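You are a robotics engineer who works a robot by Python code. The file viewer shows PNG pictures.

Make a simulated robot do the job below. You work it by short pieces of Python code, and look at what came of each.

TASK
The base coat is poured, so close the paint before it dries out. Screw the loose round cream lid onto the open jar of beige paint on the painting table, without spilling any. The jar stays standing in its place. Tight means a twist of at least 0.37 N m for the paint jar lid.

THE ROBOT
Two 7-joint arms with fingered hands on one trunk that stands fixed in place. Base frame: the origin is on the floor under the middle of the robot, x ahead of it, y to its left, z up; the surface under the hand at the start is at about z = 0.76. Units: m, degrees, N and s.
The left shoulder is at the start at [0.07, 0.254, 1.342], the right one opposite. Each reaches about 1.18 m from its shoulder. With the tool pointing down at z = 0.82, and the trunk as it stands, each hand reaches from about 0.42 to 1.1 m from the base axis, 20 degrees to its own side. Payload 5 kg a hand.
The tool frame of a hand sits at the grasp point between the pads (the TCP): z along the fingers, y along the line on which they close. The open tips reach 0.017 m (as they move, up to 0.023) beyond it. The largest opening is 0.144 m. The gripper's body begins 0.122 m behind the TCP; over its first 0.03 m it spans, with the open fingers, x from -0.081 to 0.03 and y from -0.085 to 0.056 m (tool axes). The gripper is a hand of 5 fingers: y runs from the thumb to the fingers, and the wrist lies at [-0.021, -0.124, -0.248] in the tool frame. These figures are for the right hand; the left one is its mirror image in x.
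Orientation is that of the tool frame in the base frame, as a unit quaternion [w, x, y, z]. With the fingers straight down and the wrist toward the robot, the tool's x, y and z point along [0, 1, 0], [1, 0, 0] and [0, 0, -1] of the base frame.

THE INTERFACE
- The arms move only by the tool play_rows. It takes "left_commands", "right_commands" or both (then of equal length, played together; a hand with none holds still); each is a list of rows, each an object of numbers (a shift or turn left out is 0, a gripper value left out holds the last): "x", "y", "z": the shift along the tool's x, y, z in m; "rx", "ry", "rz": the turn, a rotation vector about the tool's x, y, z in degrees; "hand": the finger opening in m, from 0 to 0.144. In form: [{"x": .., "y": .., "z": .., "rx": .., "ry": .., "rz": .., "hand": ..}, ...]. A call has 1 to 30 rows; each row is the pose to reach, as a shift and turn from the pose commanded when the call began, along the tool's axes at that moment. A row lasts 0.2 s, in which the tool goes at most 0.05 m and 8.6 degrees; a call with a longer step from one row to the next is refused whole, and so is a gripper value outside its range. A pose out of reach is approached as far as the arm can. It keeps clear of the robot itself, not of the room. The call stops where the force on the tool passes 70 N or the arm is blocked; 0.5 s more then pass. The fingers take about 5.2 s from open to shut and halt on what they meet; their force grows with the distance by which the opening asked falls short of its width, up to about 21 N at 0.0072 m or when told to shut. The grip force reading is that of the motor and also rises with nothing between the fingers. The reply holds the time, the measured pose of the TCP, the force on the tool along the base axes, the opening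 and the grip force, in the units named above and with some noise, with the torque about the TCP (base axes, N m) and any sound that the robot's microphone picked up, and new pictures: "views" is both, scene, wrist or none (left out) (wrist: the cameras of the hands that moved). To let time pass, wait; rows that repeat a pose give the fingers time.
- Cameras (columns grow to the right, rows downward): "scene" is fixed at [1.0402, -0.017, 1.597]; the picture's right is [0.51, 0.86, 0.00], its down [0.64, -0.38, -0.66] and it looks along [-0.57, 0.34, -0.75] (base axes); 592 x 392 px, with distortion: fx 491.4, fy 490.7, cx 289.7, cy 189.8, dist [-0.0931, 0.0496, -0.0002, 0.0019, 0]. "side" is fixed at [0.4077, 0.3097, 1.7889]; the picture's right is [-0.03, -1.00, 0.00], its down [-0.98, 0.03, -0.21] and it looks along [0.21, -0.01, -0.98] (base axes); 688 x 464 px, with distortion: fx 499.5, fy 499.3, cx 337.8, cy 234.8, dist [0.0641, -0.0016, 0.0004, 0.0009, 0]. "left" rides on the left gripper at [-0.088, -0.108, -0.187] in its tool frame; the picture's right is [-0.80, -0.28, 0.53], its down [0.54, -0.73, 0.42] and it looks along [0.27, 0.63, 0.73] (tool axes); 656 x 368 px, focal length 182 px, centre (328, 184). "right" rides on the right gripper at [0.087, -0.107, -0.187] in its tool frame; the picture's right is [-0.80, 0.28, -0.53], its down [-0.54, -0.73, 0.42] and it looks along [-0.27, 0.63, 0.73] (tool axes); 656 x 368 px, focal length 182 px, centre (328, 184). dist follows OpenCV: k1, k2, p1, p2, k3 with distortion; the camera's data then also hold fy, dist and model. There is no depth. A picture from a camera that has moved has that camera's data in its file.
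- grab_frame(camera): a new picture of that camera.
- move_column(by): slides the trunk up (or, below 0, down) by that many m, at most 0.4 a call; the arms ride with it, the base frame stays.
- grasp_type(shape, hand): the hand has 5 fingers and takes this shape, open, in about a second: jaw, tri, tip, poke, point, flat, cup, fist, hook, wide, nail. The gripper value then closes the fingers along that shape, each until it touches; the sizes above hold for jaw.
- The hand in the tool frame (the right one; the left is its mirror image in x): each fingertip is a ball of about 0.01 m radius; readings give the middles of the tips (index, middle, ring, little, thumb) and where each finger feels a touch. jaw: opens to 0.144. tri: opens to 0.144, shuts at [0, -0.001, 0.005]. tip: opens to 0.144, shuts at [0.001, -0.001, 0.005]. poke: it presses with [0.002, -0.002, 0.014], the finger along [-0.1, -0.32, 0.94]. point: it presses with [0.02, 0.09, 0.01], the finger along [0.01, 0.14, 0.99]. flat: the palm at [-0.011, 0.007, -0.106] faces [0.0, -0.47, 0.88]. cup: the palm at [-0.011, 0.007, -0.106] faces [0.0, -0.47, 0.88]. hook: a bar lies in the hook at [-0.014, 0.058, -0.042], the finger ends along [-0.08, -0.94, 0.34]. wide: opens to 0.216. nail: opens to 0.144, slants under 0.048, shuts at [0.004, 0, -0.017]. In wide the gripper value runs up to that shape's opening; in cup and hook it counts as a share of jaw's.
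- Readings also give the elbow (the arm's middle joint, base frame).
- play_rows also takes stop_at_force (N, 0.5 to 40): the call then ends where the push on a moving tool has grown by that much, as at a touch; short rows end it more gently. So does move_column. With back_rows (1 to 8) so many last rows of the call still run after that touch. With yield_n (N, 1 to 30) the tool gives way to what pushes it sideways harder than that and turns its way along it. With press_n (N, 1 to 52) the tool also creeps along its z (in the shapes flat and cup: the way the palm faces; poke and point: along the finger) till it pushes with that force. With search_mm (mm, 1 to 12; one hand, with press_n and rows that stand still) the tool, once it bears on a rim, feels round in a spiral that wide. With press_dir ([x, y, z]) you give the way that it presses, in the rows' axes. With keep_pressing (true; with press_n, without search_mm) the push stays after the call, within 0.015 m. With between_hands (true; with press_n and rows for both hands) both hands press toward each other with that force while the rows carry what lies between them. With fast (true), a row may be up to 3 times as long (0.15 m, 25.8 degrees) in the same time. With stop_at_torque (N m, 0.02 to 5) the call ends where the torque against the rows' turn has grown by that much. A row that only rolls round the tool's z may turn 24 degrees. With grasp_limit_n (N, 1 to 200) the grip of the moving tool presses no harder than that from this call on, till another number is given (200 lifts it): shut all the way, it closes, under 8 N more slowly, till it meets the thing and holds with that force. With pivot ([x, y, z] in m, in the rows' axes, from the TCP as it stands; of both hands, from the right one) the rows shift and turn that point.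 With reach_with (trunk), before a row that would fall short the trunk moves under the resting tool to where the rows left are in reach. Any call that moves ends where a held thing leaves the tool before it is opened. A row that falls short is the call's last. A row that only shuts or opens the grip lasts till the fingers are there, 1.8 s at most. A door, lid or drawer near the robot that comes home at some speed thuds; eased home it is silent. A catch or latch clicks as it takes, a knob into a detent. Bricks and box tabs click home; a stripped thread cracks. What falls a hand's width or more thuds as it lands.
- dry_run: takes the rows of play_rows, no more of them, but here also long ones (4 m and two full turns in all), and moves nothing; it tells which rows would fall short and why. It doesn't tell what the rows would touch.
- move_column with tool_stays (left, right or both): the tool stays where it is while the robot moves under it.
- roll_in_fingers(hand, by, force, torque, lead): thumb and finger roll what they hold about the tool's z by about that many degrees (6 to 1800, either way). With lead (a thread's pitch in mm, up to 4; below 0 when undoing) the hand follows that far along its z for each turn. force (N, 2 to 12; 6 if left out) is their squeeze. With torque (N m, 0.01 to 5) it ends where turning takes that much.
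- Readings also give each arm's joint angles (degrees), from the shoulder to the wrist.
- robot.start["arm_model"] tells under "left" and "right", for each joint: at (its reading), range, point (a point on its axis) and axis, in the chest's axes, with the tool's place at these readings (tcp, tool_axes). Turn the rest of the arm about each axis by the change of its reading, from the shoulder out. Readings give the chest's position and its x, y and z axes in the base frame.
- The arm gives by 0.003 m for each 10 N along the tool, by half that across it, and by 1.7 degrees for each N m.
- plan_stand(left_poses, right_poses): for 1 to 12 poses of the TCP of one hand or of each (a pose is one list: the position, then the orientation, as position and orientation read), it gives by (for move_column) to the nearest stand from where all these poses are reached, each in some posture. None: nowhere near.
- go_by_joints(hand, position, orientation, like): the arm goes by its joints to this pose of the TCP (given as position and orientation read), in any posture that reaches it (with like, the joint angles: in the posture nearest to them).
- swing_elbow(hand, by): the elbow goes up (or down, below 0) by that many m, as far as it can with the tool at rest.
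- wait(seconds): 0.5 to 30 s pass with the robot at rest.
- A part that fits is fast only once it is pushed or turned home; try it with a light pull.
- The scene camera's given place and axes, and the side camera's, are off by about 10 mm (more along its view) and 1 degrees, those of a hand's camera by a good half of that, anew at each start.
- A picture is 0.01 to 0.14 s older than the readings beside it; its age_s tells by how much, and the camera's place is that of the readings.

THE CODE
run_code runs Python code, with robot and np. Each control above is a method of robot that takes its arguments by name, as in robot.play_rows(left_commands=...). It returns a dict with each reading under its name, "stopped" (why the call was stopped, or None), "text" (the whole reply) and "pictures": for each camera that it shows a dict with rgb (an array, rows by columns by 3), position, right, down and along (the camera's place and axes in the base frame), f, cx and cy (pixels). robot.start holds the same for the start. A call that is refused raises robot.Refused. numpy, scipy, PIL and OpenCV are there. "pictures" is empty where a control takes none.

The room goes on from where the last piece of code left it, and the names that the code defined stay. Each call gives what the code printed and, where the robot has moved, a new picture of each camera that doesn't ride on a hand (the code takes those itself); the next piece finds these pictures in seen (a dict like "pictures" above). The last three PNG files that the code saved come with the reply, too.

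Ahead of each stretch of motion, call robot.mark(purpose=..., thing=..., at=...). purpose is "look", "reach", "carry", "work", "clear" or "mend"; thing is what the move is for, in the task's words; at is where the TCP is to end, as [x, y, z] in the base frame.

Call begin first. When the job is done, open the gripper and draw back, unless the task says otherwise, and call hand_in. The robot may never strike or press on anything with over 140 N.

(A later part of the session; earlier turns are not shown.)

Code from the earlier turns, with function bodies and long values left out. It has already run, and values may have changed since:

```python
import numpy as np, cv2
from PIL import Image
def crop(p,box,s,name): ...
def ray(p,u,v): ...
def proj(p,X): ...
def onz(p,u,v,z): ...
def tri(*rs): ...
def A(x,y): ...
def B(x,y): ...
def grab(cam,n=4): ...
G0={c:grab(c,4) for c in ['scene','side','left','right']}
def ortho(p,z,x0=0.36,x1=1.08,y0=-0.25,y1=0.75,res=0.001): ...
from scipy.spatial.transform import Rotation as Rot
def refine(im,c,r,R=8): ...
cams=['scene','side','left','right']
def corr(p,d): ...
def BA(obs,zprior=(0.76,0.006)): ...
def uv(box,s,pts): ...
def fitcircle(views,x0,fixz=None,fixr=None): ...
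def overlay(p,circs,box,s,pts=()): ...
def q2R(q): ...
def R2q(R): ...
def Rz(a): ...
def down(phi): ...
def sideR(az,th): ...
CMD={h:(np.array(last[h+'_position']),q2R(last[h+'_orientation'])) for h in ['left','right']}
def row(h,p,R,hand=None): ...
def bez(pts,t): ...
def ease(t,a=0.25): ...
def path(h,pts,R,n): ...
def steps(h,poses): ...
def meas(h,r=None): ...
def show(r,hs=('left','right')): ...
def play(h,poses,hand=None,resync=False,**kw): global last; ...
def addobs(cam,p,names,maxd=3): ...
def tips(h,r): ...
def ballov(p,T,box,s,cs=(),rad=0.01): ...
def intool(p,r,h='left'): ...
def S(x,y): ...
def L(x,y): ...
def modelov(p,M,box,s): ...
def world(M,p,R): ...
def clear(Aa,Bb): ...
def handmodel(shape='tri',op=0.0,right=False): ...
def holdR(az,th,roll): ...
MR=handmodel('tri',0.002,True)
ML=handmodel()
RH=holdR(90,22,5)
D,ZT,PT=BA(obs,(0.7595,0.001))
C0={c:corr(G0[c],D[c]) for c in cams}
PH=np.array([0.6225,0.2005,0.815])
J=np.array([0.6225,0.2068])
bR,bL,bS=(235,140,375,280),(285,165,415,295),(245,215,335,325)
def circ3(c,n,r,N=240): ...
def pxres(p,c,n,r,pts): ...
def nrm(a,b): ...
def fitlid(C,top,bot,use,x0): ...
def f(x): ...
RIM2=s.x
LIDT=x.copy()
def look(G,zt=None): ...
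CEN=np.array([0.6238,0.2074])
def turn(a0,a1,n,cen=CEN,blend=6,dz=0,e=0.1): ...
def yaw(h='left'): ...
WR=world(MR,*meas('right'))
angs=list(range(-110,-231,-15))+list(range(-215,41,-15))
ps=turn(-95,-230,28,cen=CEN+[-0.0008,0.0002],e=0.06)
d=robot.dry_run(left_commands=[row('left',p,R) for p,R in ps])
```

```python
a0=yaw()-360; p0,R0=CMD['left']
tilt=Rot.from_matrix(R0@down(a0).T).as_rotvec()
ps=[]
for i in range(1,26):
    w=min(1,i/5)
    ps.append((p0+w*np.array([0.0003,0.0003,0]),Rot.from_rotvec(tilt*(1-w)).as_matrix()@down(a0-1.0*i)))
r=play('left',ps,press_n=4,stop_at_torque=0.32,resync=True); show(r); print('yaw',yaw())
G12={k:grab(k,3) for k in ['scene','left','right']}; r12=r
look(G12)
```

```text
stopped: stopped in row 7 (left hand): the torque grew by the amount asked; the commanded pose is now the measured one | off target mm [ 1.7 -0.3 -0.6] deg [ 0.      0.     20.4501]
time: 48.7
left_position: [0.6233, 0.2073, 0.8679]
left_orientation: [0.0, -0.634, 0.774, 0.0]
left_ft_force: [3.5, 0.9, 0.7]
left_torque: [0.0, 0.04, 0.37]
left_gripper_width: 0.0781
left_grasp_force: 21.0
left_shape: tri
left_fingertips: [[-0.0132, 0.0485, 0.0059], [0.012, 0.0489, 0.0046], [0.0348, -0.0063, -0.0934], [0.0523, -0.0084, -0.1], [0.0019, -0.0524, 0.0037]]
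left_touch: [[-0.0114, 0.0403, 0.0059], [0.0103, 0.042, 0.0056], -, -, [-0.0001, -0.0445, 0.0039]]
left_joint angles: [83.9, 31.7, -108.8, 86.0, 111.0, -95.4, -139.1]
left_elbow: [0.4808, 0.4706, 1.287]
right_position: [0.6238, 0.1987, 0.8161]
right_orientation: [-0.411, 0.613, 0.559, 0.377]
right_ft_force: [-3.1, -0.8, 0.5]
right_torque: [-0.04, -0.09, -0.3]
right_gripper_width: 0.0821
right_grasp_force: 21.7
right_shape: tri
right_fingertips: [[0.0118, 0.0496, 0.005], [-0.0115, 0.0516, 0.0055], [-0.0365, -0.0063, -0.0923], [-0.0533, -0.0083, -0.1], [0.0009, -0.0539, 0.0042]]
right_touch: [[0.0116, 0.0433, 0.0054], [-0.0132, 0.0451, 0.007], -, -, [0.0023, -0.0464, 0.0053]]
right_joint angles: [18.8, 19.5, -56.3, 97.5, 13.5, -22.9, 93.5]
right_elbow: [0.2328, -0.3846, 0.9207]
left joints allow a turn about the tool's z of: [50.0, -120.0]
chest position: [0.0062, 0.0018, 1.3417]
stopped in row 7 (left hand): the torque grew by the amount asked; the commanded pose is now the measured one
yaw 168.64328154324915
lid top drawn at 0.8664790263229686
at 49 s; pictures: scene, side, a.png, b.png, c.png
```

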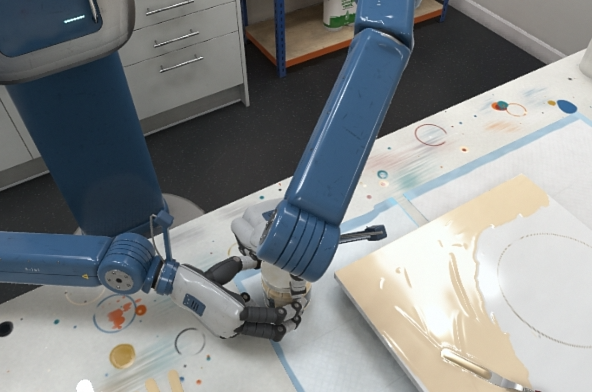

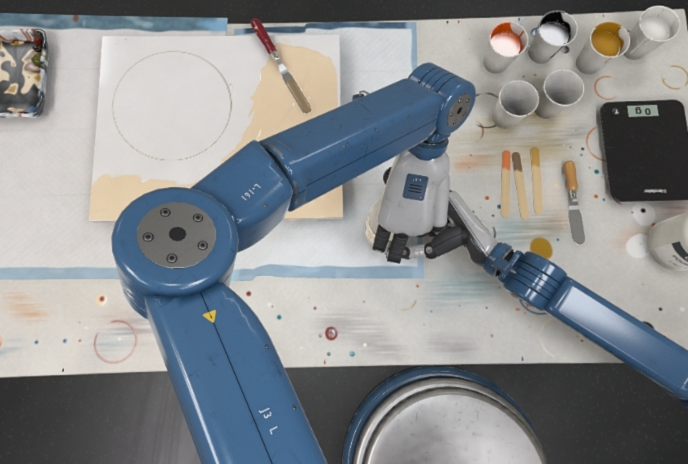

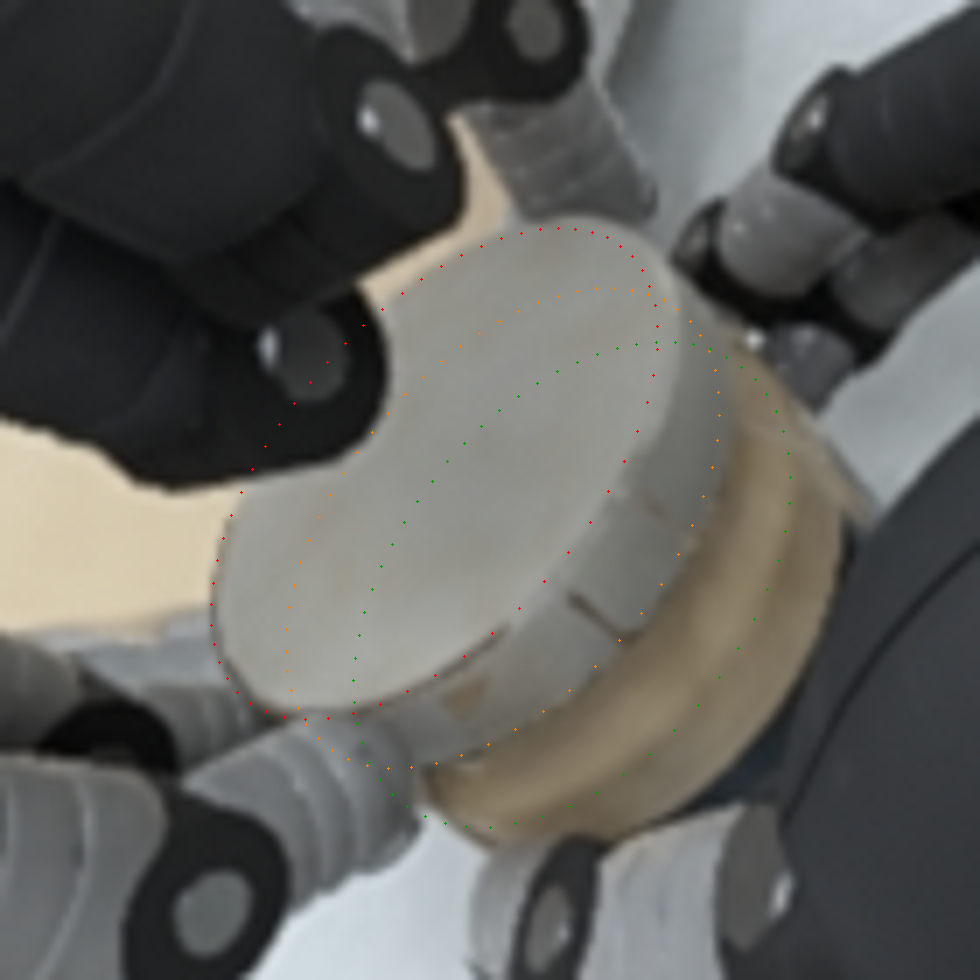

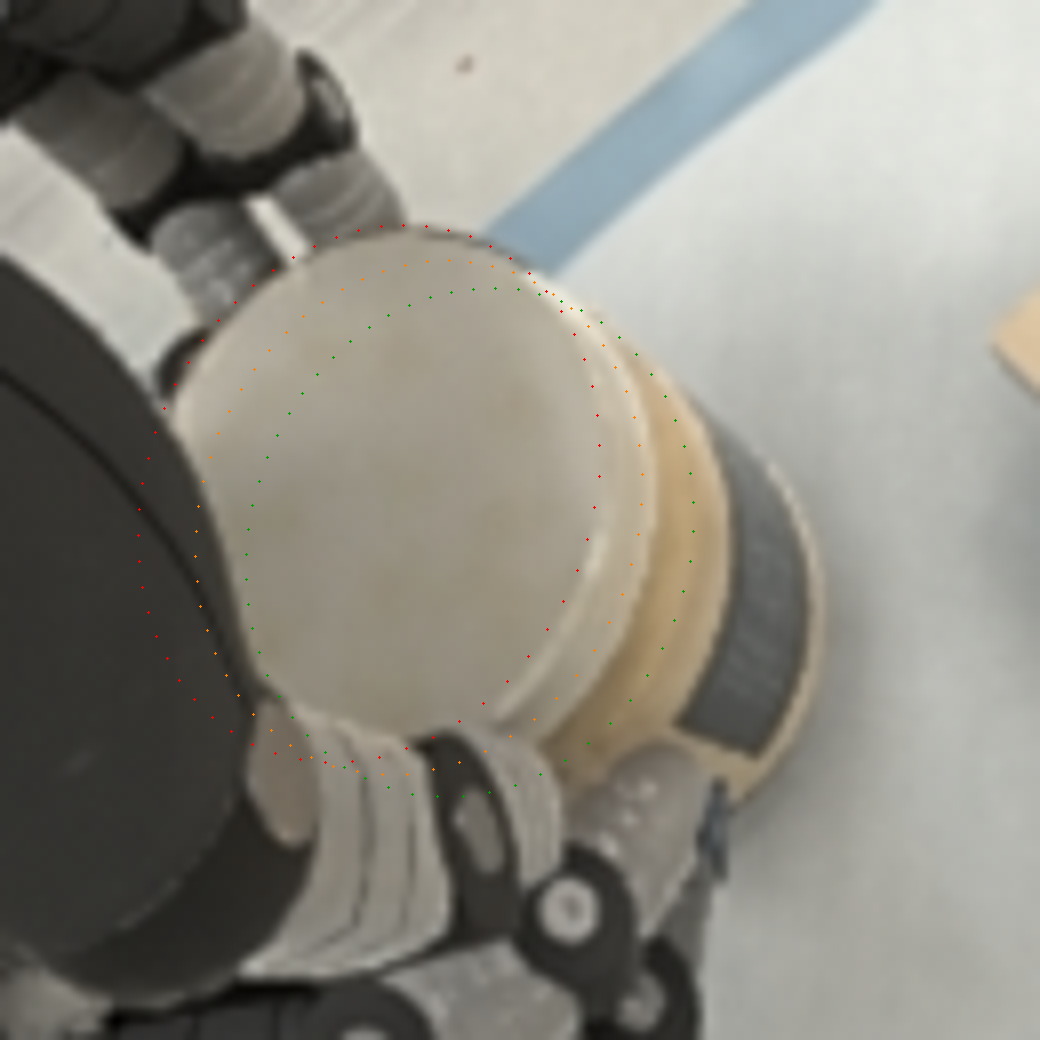

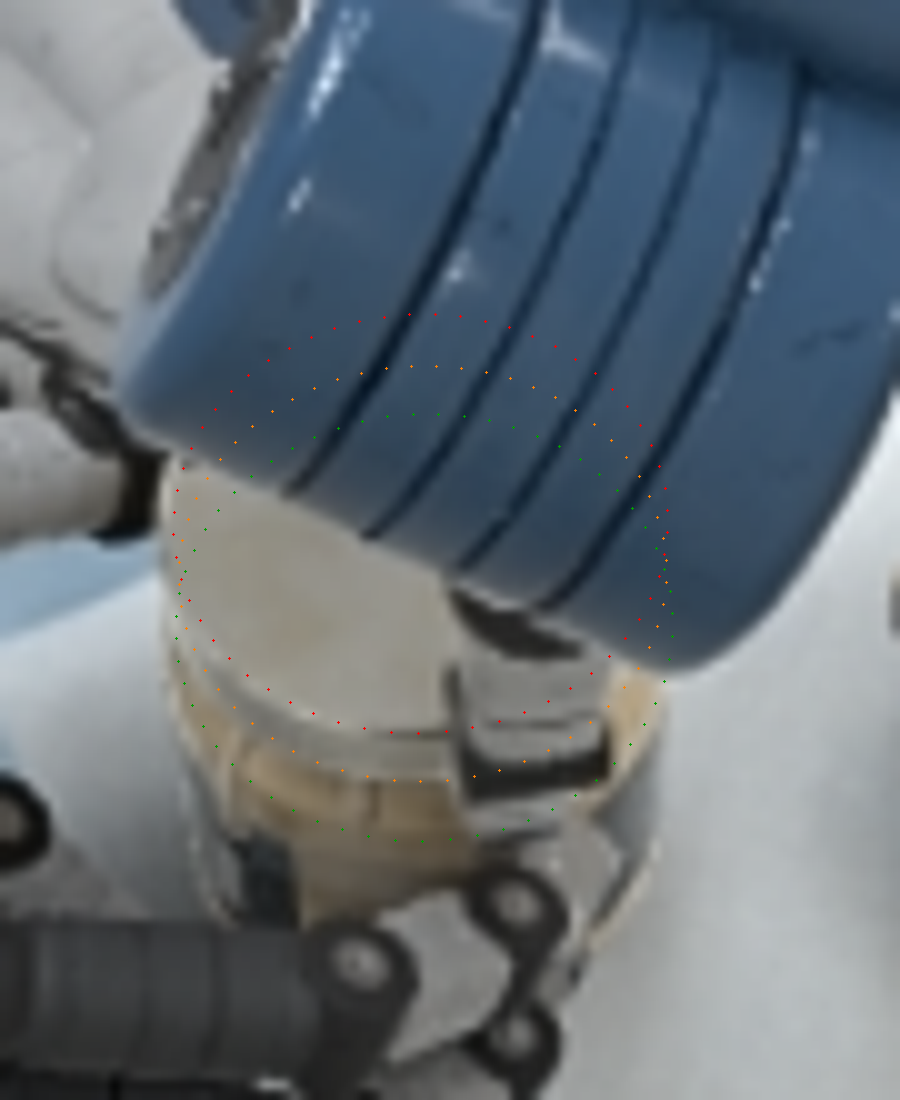

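```python
a0=yaw()-360; p0,R0=CMD['left']
ps=[(p0+min(1,i/4)*np.array([0.0004,0,0]),down(a0-0.8*i)) for i in range(1,8)]
r=play('left',ps,press_n=4,stop_at_torque=0.35,resync=True); show(r); print('yaw',yaw())
G13={k:grab(k,3) for k in ['scene','left','right']}; r13=r
look(G13)
```

```text
stopped: None | off target mm [-0.4 -0.5 -0.4] deg [0.0239 0.1603 0.4443]
time: 51.6
left_position: [0.6233, 0.2068, 0.8675]
left_orientation: [-0.001, -0.598, 0.801, 0.001]
left_ft_force: [1.9, -2.0, 3.2]
left_torque: [-0.03, 0.01, 0.6]
left_gripper_width: 0.078
left_grasp_force: 21.3
left_shape: tri
left_fingertips: [[-0.0132, 0.0485, 0.0059], [0.0142, 0.0482, 0.0049], [0.0348, -0.0063, -0.0934], [0.0523, -0.0084, -0.1], [-0.0007, -0.0536, 0.0043]]
left_touch: [[-0.0117, 0.042, 0.0067], [0.0103, 0.0404, 0.0052], -, -, [-0.0027, -0.0453, 0.0044]]
left_joint angles: [84.0, 30.9, -109.0, 86.4, 109.1, -96.9, -142.6]
left_elbow: [0.4845, 0.4651, 1.2881]
right_position: [0.6239, 0.1986, 0.816]
right_orientation: [-0.409, 0.616, 0.558, 0.377]
right_ft_force: [-1.9, 1.9, 1.2]
right_torque: [-0.05, -0.08, -0.53]
right_gripper_width: 0.0815
right_grasp_force: 21.3
right_shape: tri
right_fingertips: [[0.0118, 0.0496, 0.005], [-0.0115, 0.0516, 0.0055], [-0.0365, -0.0063, -0.0923], [-0.0533, -0.0083, -0.1], [0.0014, -0.0545, 0.0043]]
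right_touch: [[0.0111, 0.0416, 0.005], [-0.0118, 0.0445, 0.0062], -, -, [0.0002, -0.0454, 0.0049]]
right_joint angles: [18.4, 19.2, -55.9, 97.6, 12.9, -23.3, 93.6]
right_elbow: [0.2336, -0.3796, 0.9183]
left joints allow a turn about the tool's z of: [40.0, -130.0]
chest position: [0.0076, 0.0009, 1.3407]
yaw 163.48756079258936
lid top drawn at 0.8660790263229686
at 52 s; pictures: scene, side, a.png, b.png, c.png
```

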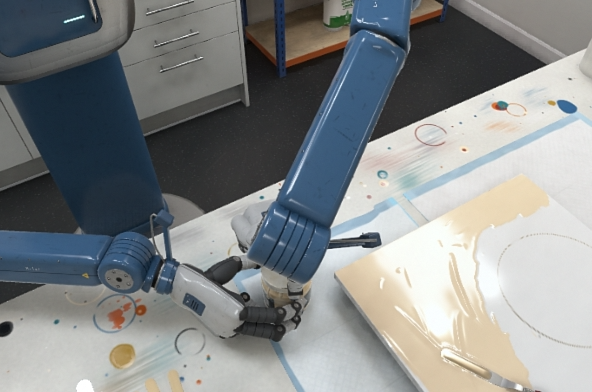

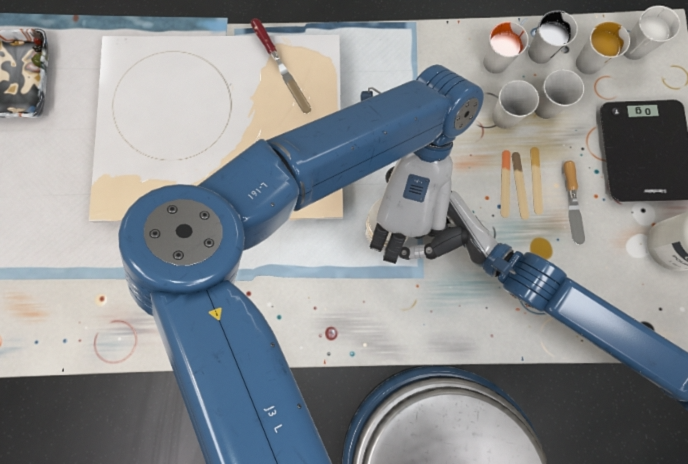

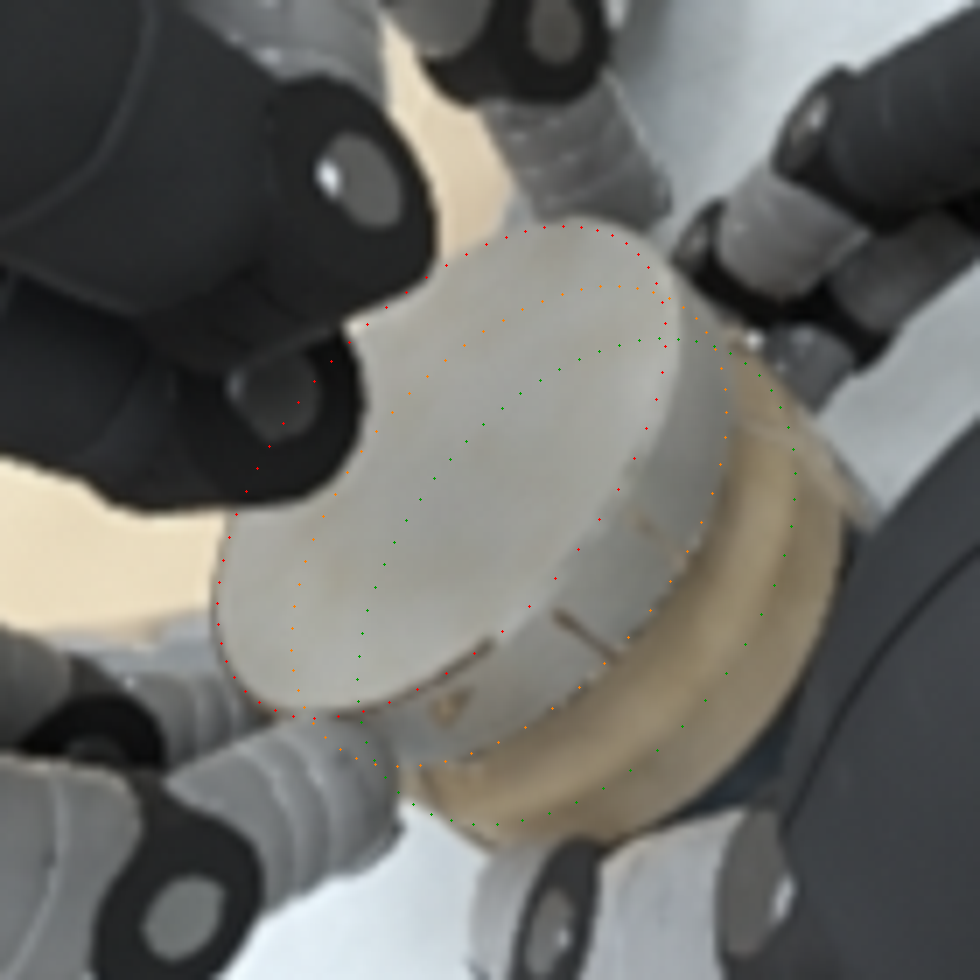

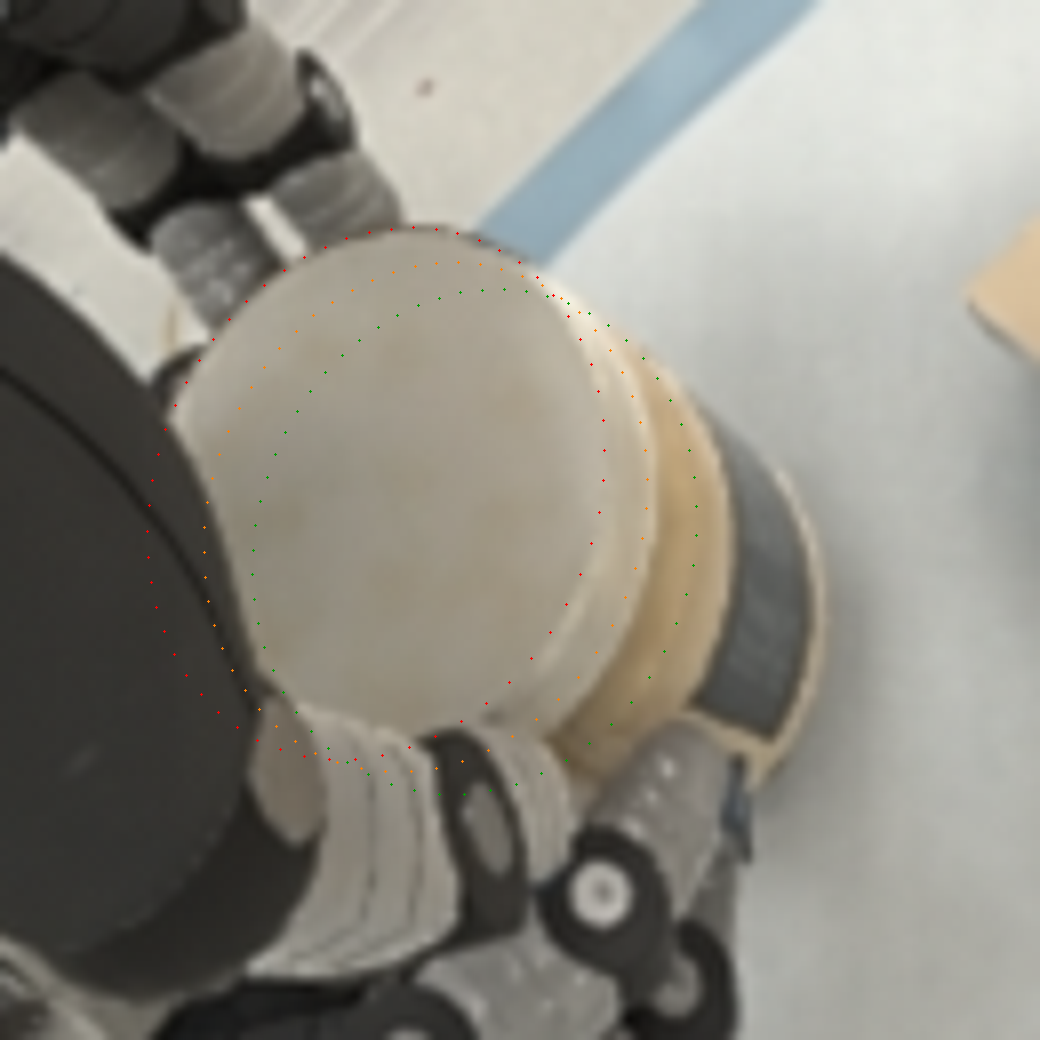

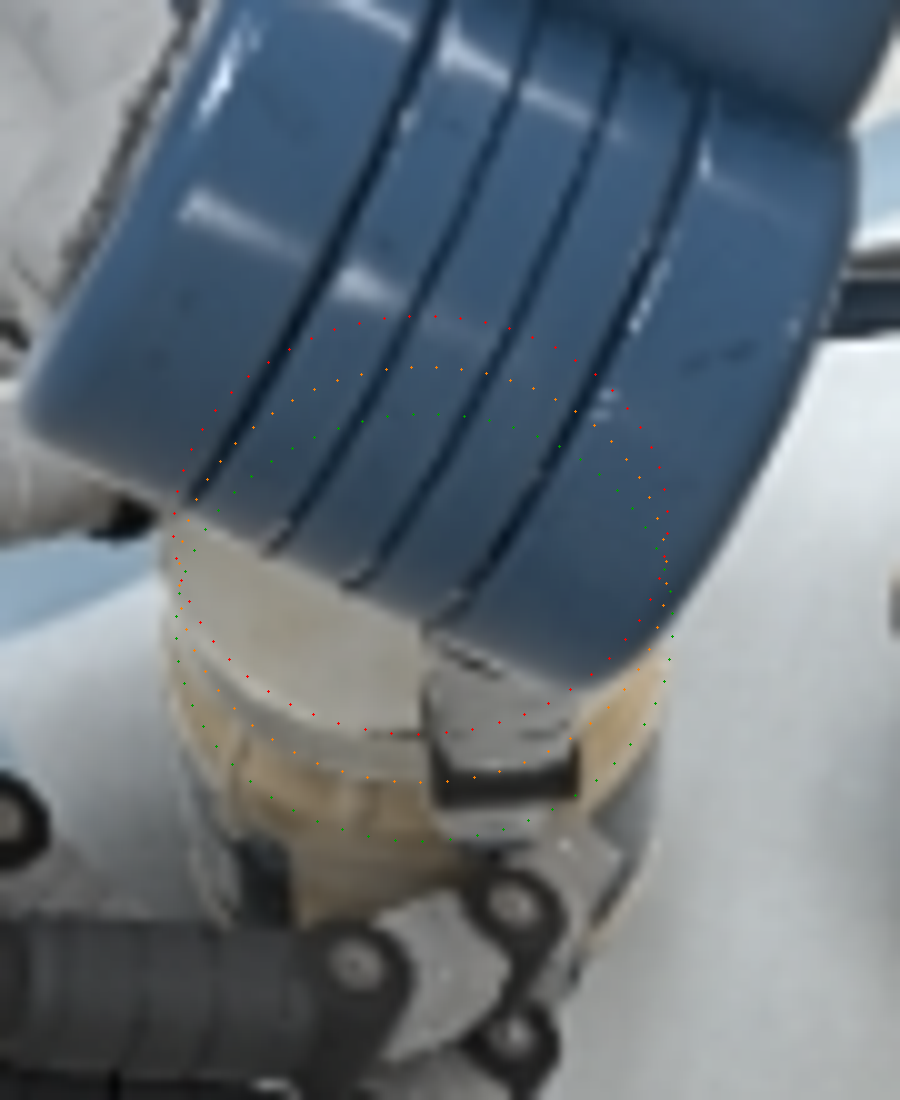

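```python
p0,R0=CMD['left']; a0=yaw()-360
endL=np.array([0.58,0.40,1.02])
robot.mark(purpose="clear",thing="cream lid",at=[float(v) for v in endL])
ps=path('left',[p0+[0,0,0.09],p0+[0,0.02,0.15],endL],down(-150),13)
d=robot.dry_run(left_commands=[row('left',p,R) for p,R in ps]); print(d['text'],steps('left',ps))
WR=world(MR,*meas('right')); print([int(1000*clear(WR,world(handmodel('tri',0.011),p,R))) for p,R in [(p0,R0)]+ps])
if 'every row' in d['text']:
    r=play('left',[(p0,R0)]+ps,hand=0.102); show(r)
    if not r['stopped']:
        endR=PH+[-0.02,-0.15,0.08]
        robot.mark(purpose="clear",thing="jar of beige paint",at=[float(v) for v in endR])
        ps=path('right',[PH+[0,-0.1,0.015],endR],RH,9)
        r=play('right',[(PH,RH)]+ps,hand=0.12); show(r)
    G14={k:grab(k,4) for k in cams}; r14=r
    C14={k:corr(G14[k],D[k]) for k in cams}
    cs2=[((*RIM2[:2],0.867,LIDT[5]),(255,0,0)),((*RIM2[:2],0.867-LIDT[6],LIDT[5]),(255,128,0)),((*RIM2[:2],ZT+.008,.045),(0,160,0))]
    crop(G14['right'],(200,150,380,300),6,'a.png')
    Image.fromarray(np.hstack([overlay(C0['scene'],cs2,bS,8),overlay(C14['scene'],cs2,bS,8)])).save('b.png')
    Image.fromarray(np.vstack([G0['side']['rgb'],G14['side']['rgb']])).save('c.png')
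```

```text
every row is in reach
left fingertips at the last pose, as now bent (base frame): [[0.533, 0.388, 1.013], [0.547, 0.366, 1.014], [0.604, 0.372, 1.112], [0.614, 0.358, 1.119], [0.628, 0.427, 1.016]] (np.float64(0.038015987144390154), np.float64(4.7705306115265484))
[7, 11, 23, 44, 69, 91, 110, 130, 150, 170, 192, 211, 224, 229]
stopped: None | off target mm [1.5 0.8 1.3] deg [-0.1146 -0.1984 -1.1809]
time: 56.4
left_position: [0.5815, 0.4008, 1.0213]
left_orientation: [0.0, 0.861, -0.509, 0.002]
left_ft_force: [0.3, -0.4, -0.7]
left_torque: [0.02, -0.04, 0.02]
left_gripper_width: 0.1018
left_grasp_force: 0.0
left_shape: tri
left_fingertips: [[-0.0135, 0.0604, 0.0067], [0.0127, 0.0613, 0.0062], [0.0356, -0.0103, -0.0784], [0.0509, -0.0115, -0.0876], [-0.0002, -0.062, 0.0045]]
left_joint angles: [94.3, 61.6, -104.1, 96.0, 123.4, -96.9, -118.3]
left_elbow: [0.3235, 0.649, 1.353]
right_position: [0.6233, 0.1989, 0.8164]
right_orientation: [-0.414, 0.611, 0.562, 0.373]
right_ft_force: [-0.1, -0.7, 2.4]
right_torque: [-0.02, 0.05, -0.01]
right_gripper_width: 0.0817
right_grasp_force: 20.7
right_shape: tri
right_fingertips: [[0.0121, 0.0503, 0.0062], [-0.0117, 0.0527, 0.0059], [-0.0365, -0.0063, -0.0923], [-0.0533, -0.0083, -0.1], [0.0004, -0.0542, 0.0043]]
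right_touch: [[0.0121, 0.0427, 0.0055], [-0.012, 0.0455, 0.0066], -, -, [0.0004, -0.0448, 0.0055]]
right_joint angles: [19.7, 20.0, -57.1, 97.4, 14.6, -22.6, 93.6]
right_elbow: [0.2386, -0.385, 0.9227]
left joints allow a turn about the tool's z of: [70.0, -260.0]
chest position: [0.006, 0.0015, 1.34]
stopped: None | off target mm [-2.  -0.6  2.3] deg [-0.3542 -0.0665 -1.6453]
time: 60.0
left_position: [0.5834, 0.4015, 1.0206]
left_orientation: [-0.001, 0.861, -0.509, 0.001]
left_ft_force: [0.8, 0.2, -0.4]
left_torque: [-0.01, 0.0, 0.01]
left_gripper_width: 0.1018
left_grasp_force: 0.1
left_shape: tri
left_fingertips: [[-0.0135, 0.0604, 0.0067], [0.0127, 0.0613, 0.0062], [0.0356, -0.0103, -0.0784], [0.0509, -0.0115, -0.0876], [-0.0002, -0.062, 0.0045]]
left_joint angles: [94.3, 61.5, -104.1, 95.8, 123.3, -97.0, -118.4]
left_elbow: [0.3206, 0.6529, 1.3536]
right_position: [0.6005, 0.0499, 0.8973]
right_orientation: [-0.413, 0.612, 0.561, 0.374]
right_ft_force: [0.3, -0.9, -0.8]
right_torque: [-0.02, 0.02, 0.04]
right_gripper_width: 0.1203
right_grasp_force: 0.0
right_shape: tri
right_fingertips: [[0.0126, 0.0699, 0.0055], [-0.0117, 0.0703, 0.0058], [-0.0347, -0.0102, -0.079], [-0.0521, -0.0109, -0.0884], [0.0006, -0.0705, 0.0039]]
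right_joint angles: [20.0, 40.5, -54.5, 115.4, 24.0, -23.5, 96.3]
right_elbow: [0.2165, -0.5376, 0.9954]
right joints allow a turn about the tool's z of: [130.0, -360.0]
chest position: [0.0063, 0.0011, 1.3402]
at 60 s; pictures: scene, side, a.png, b.png, c.png
```

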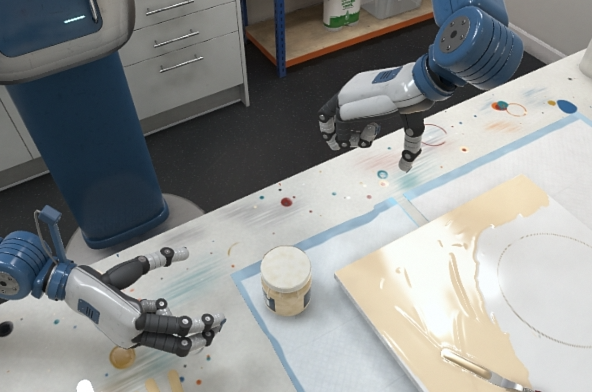

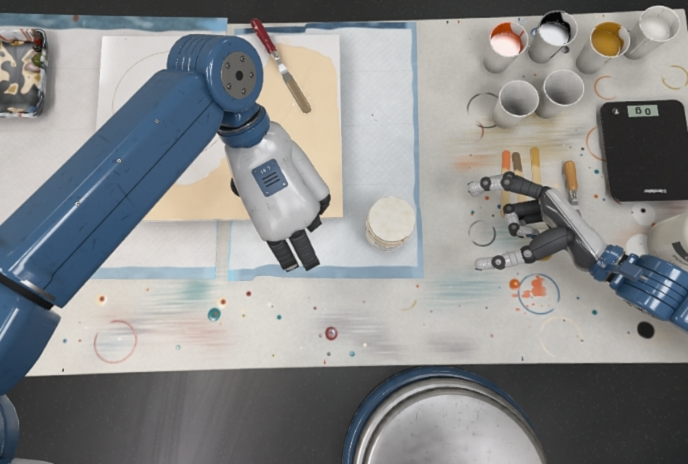

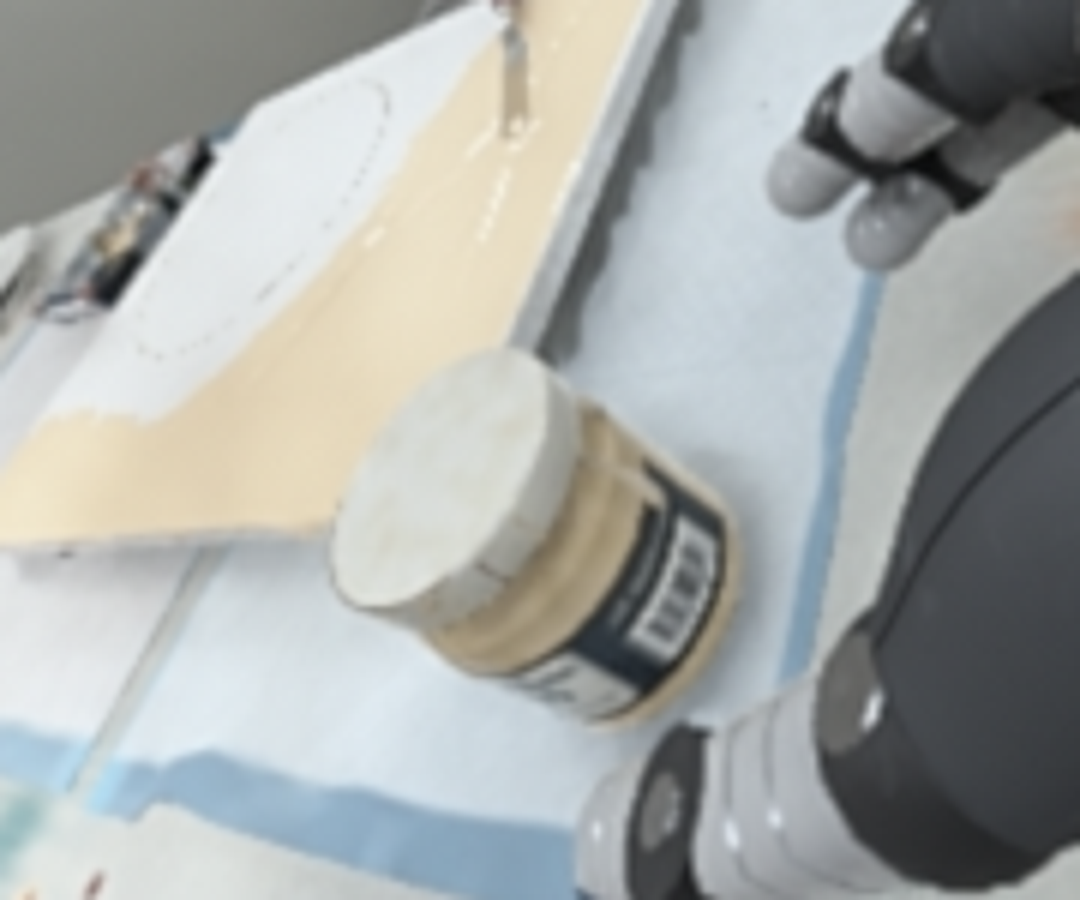

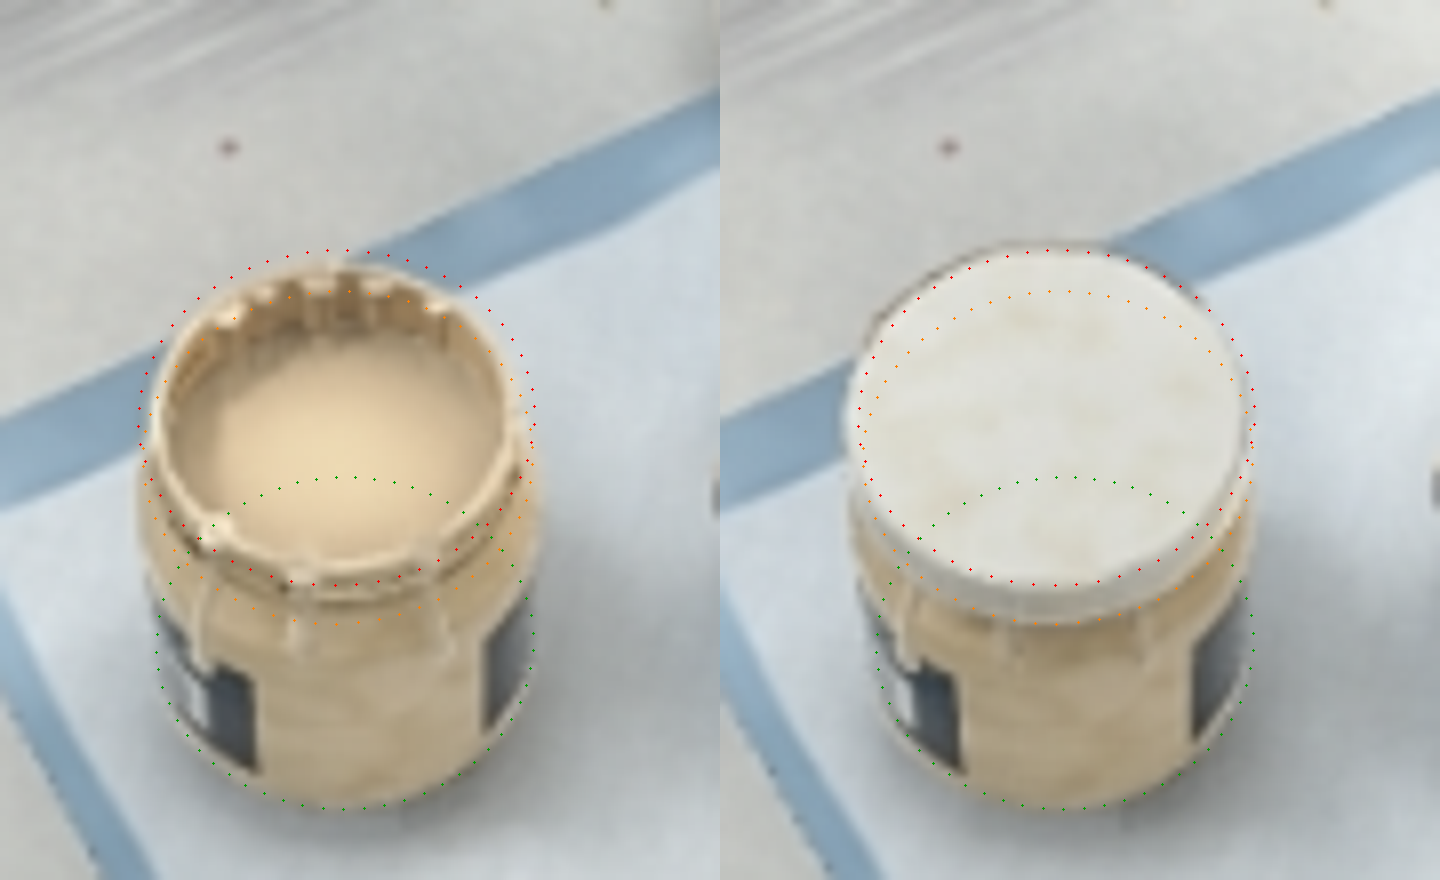

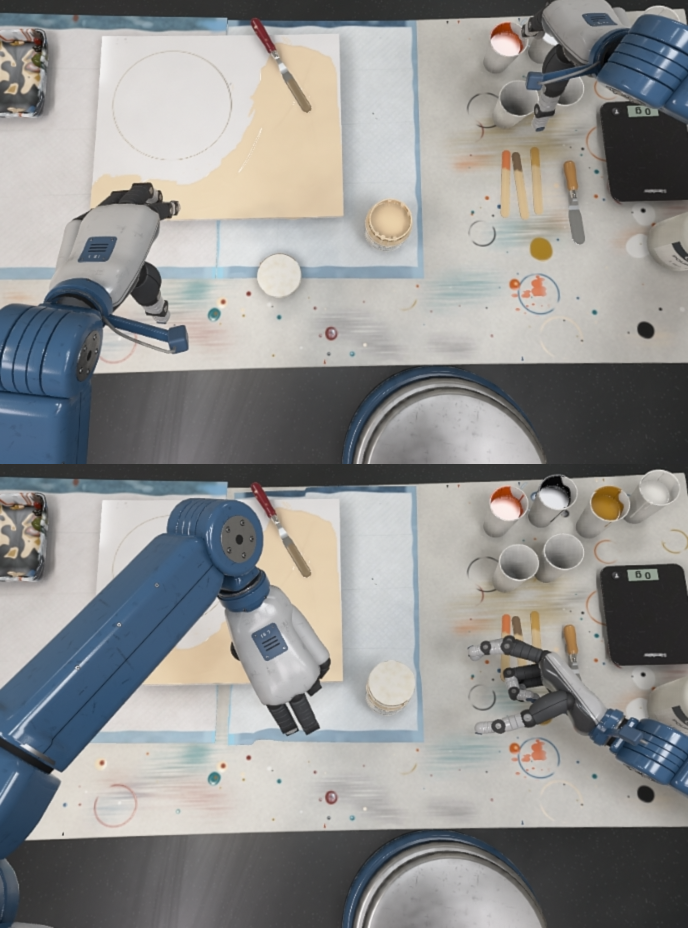

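Request:
hand_in()

```text
Handed in.
```

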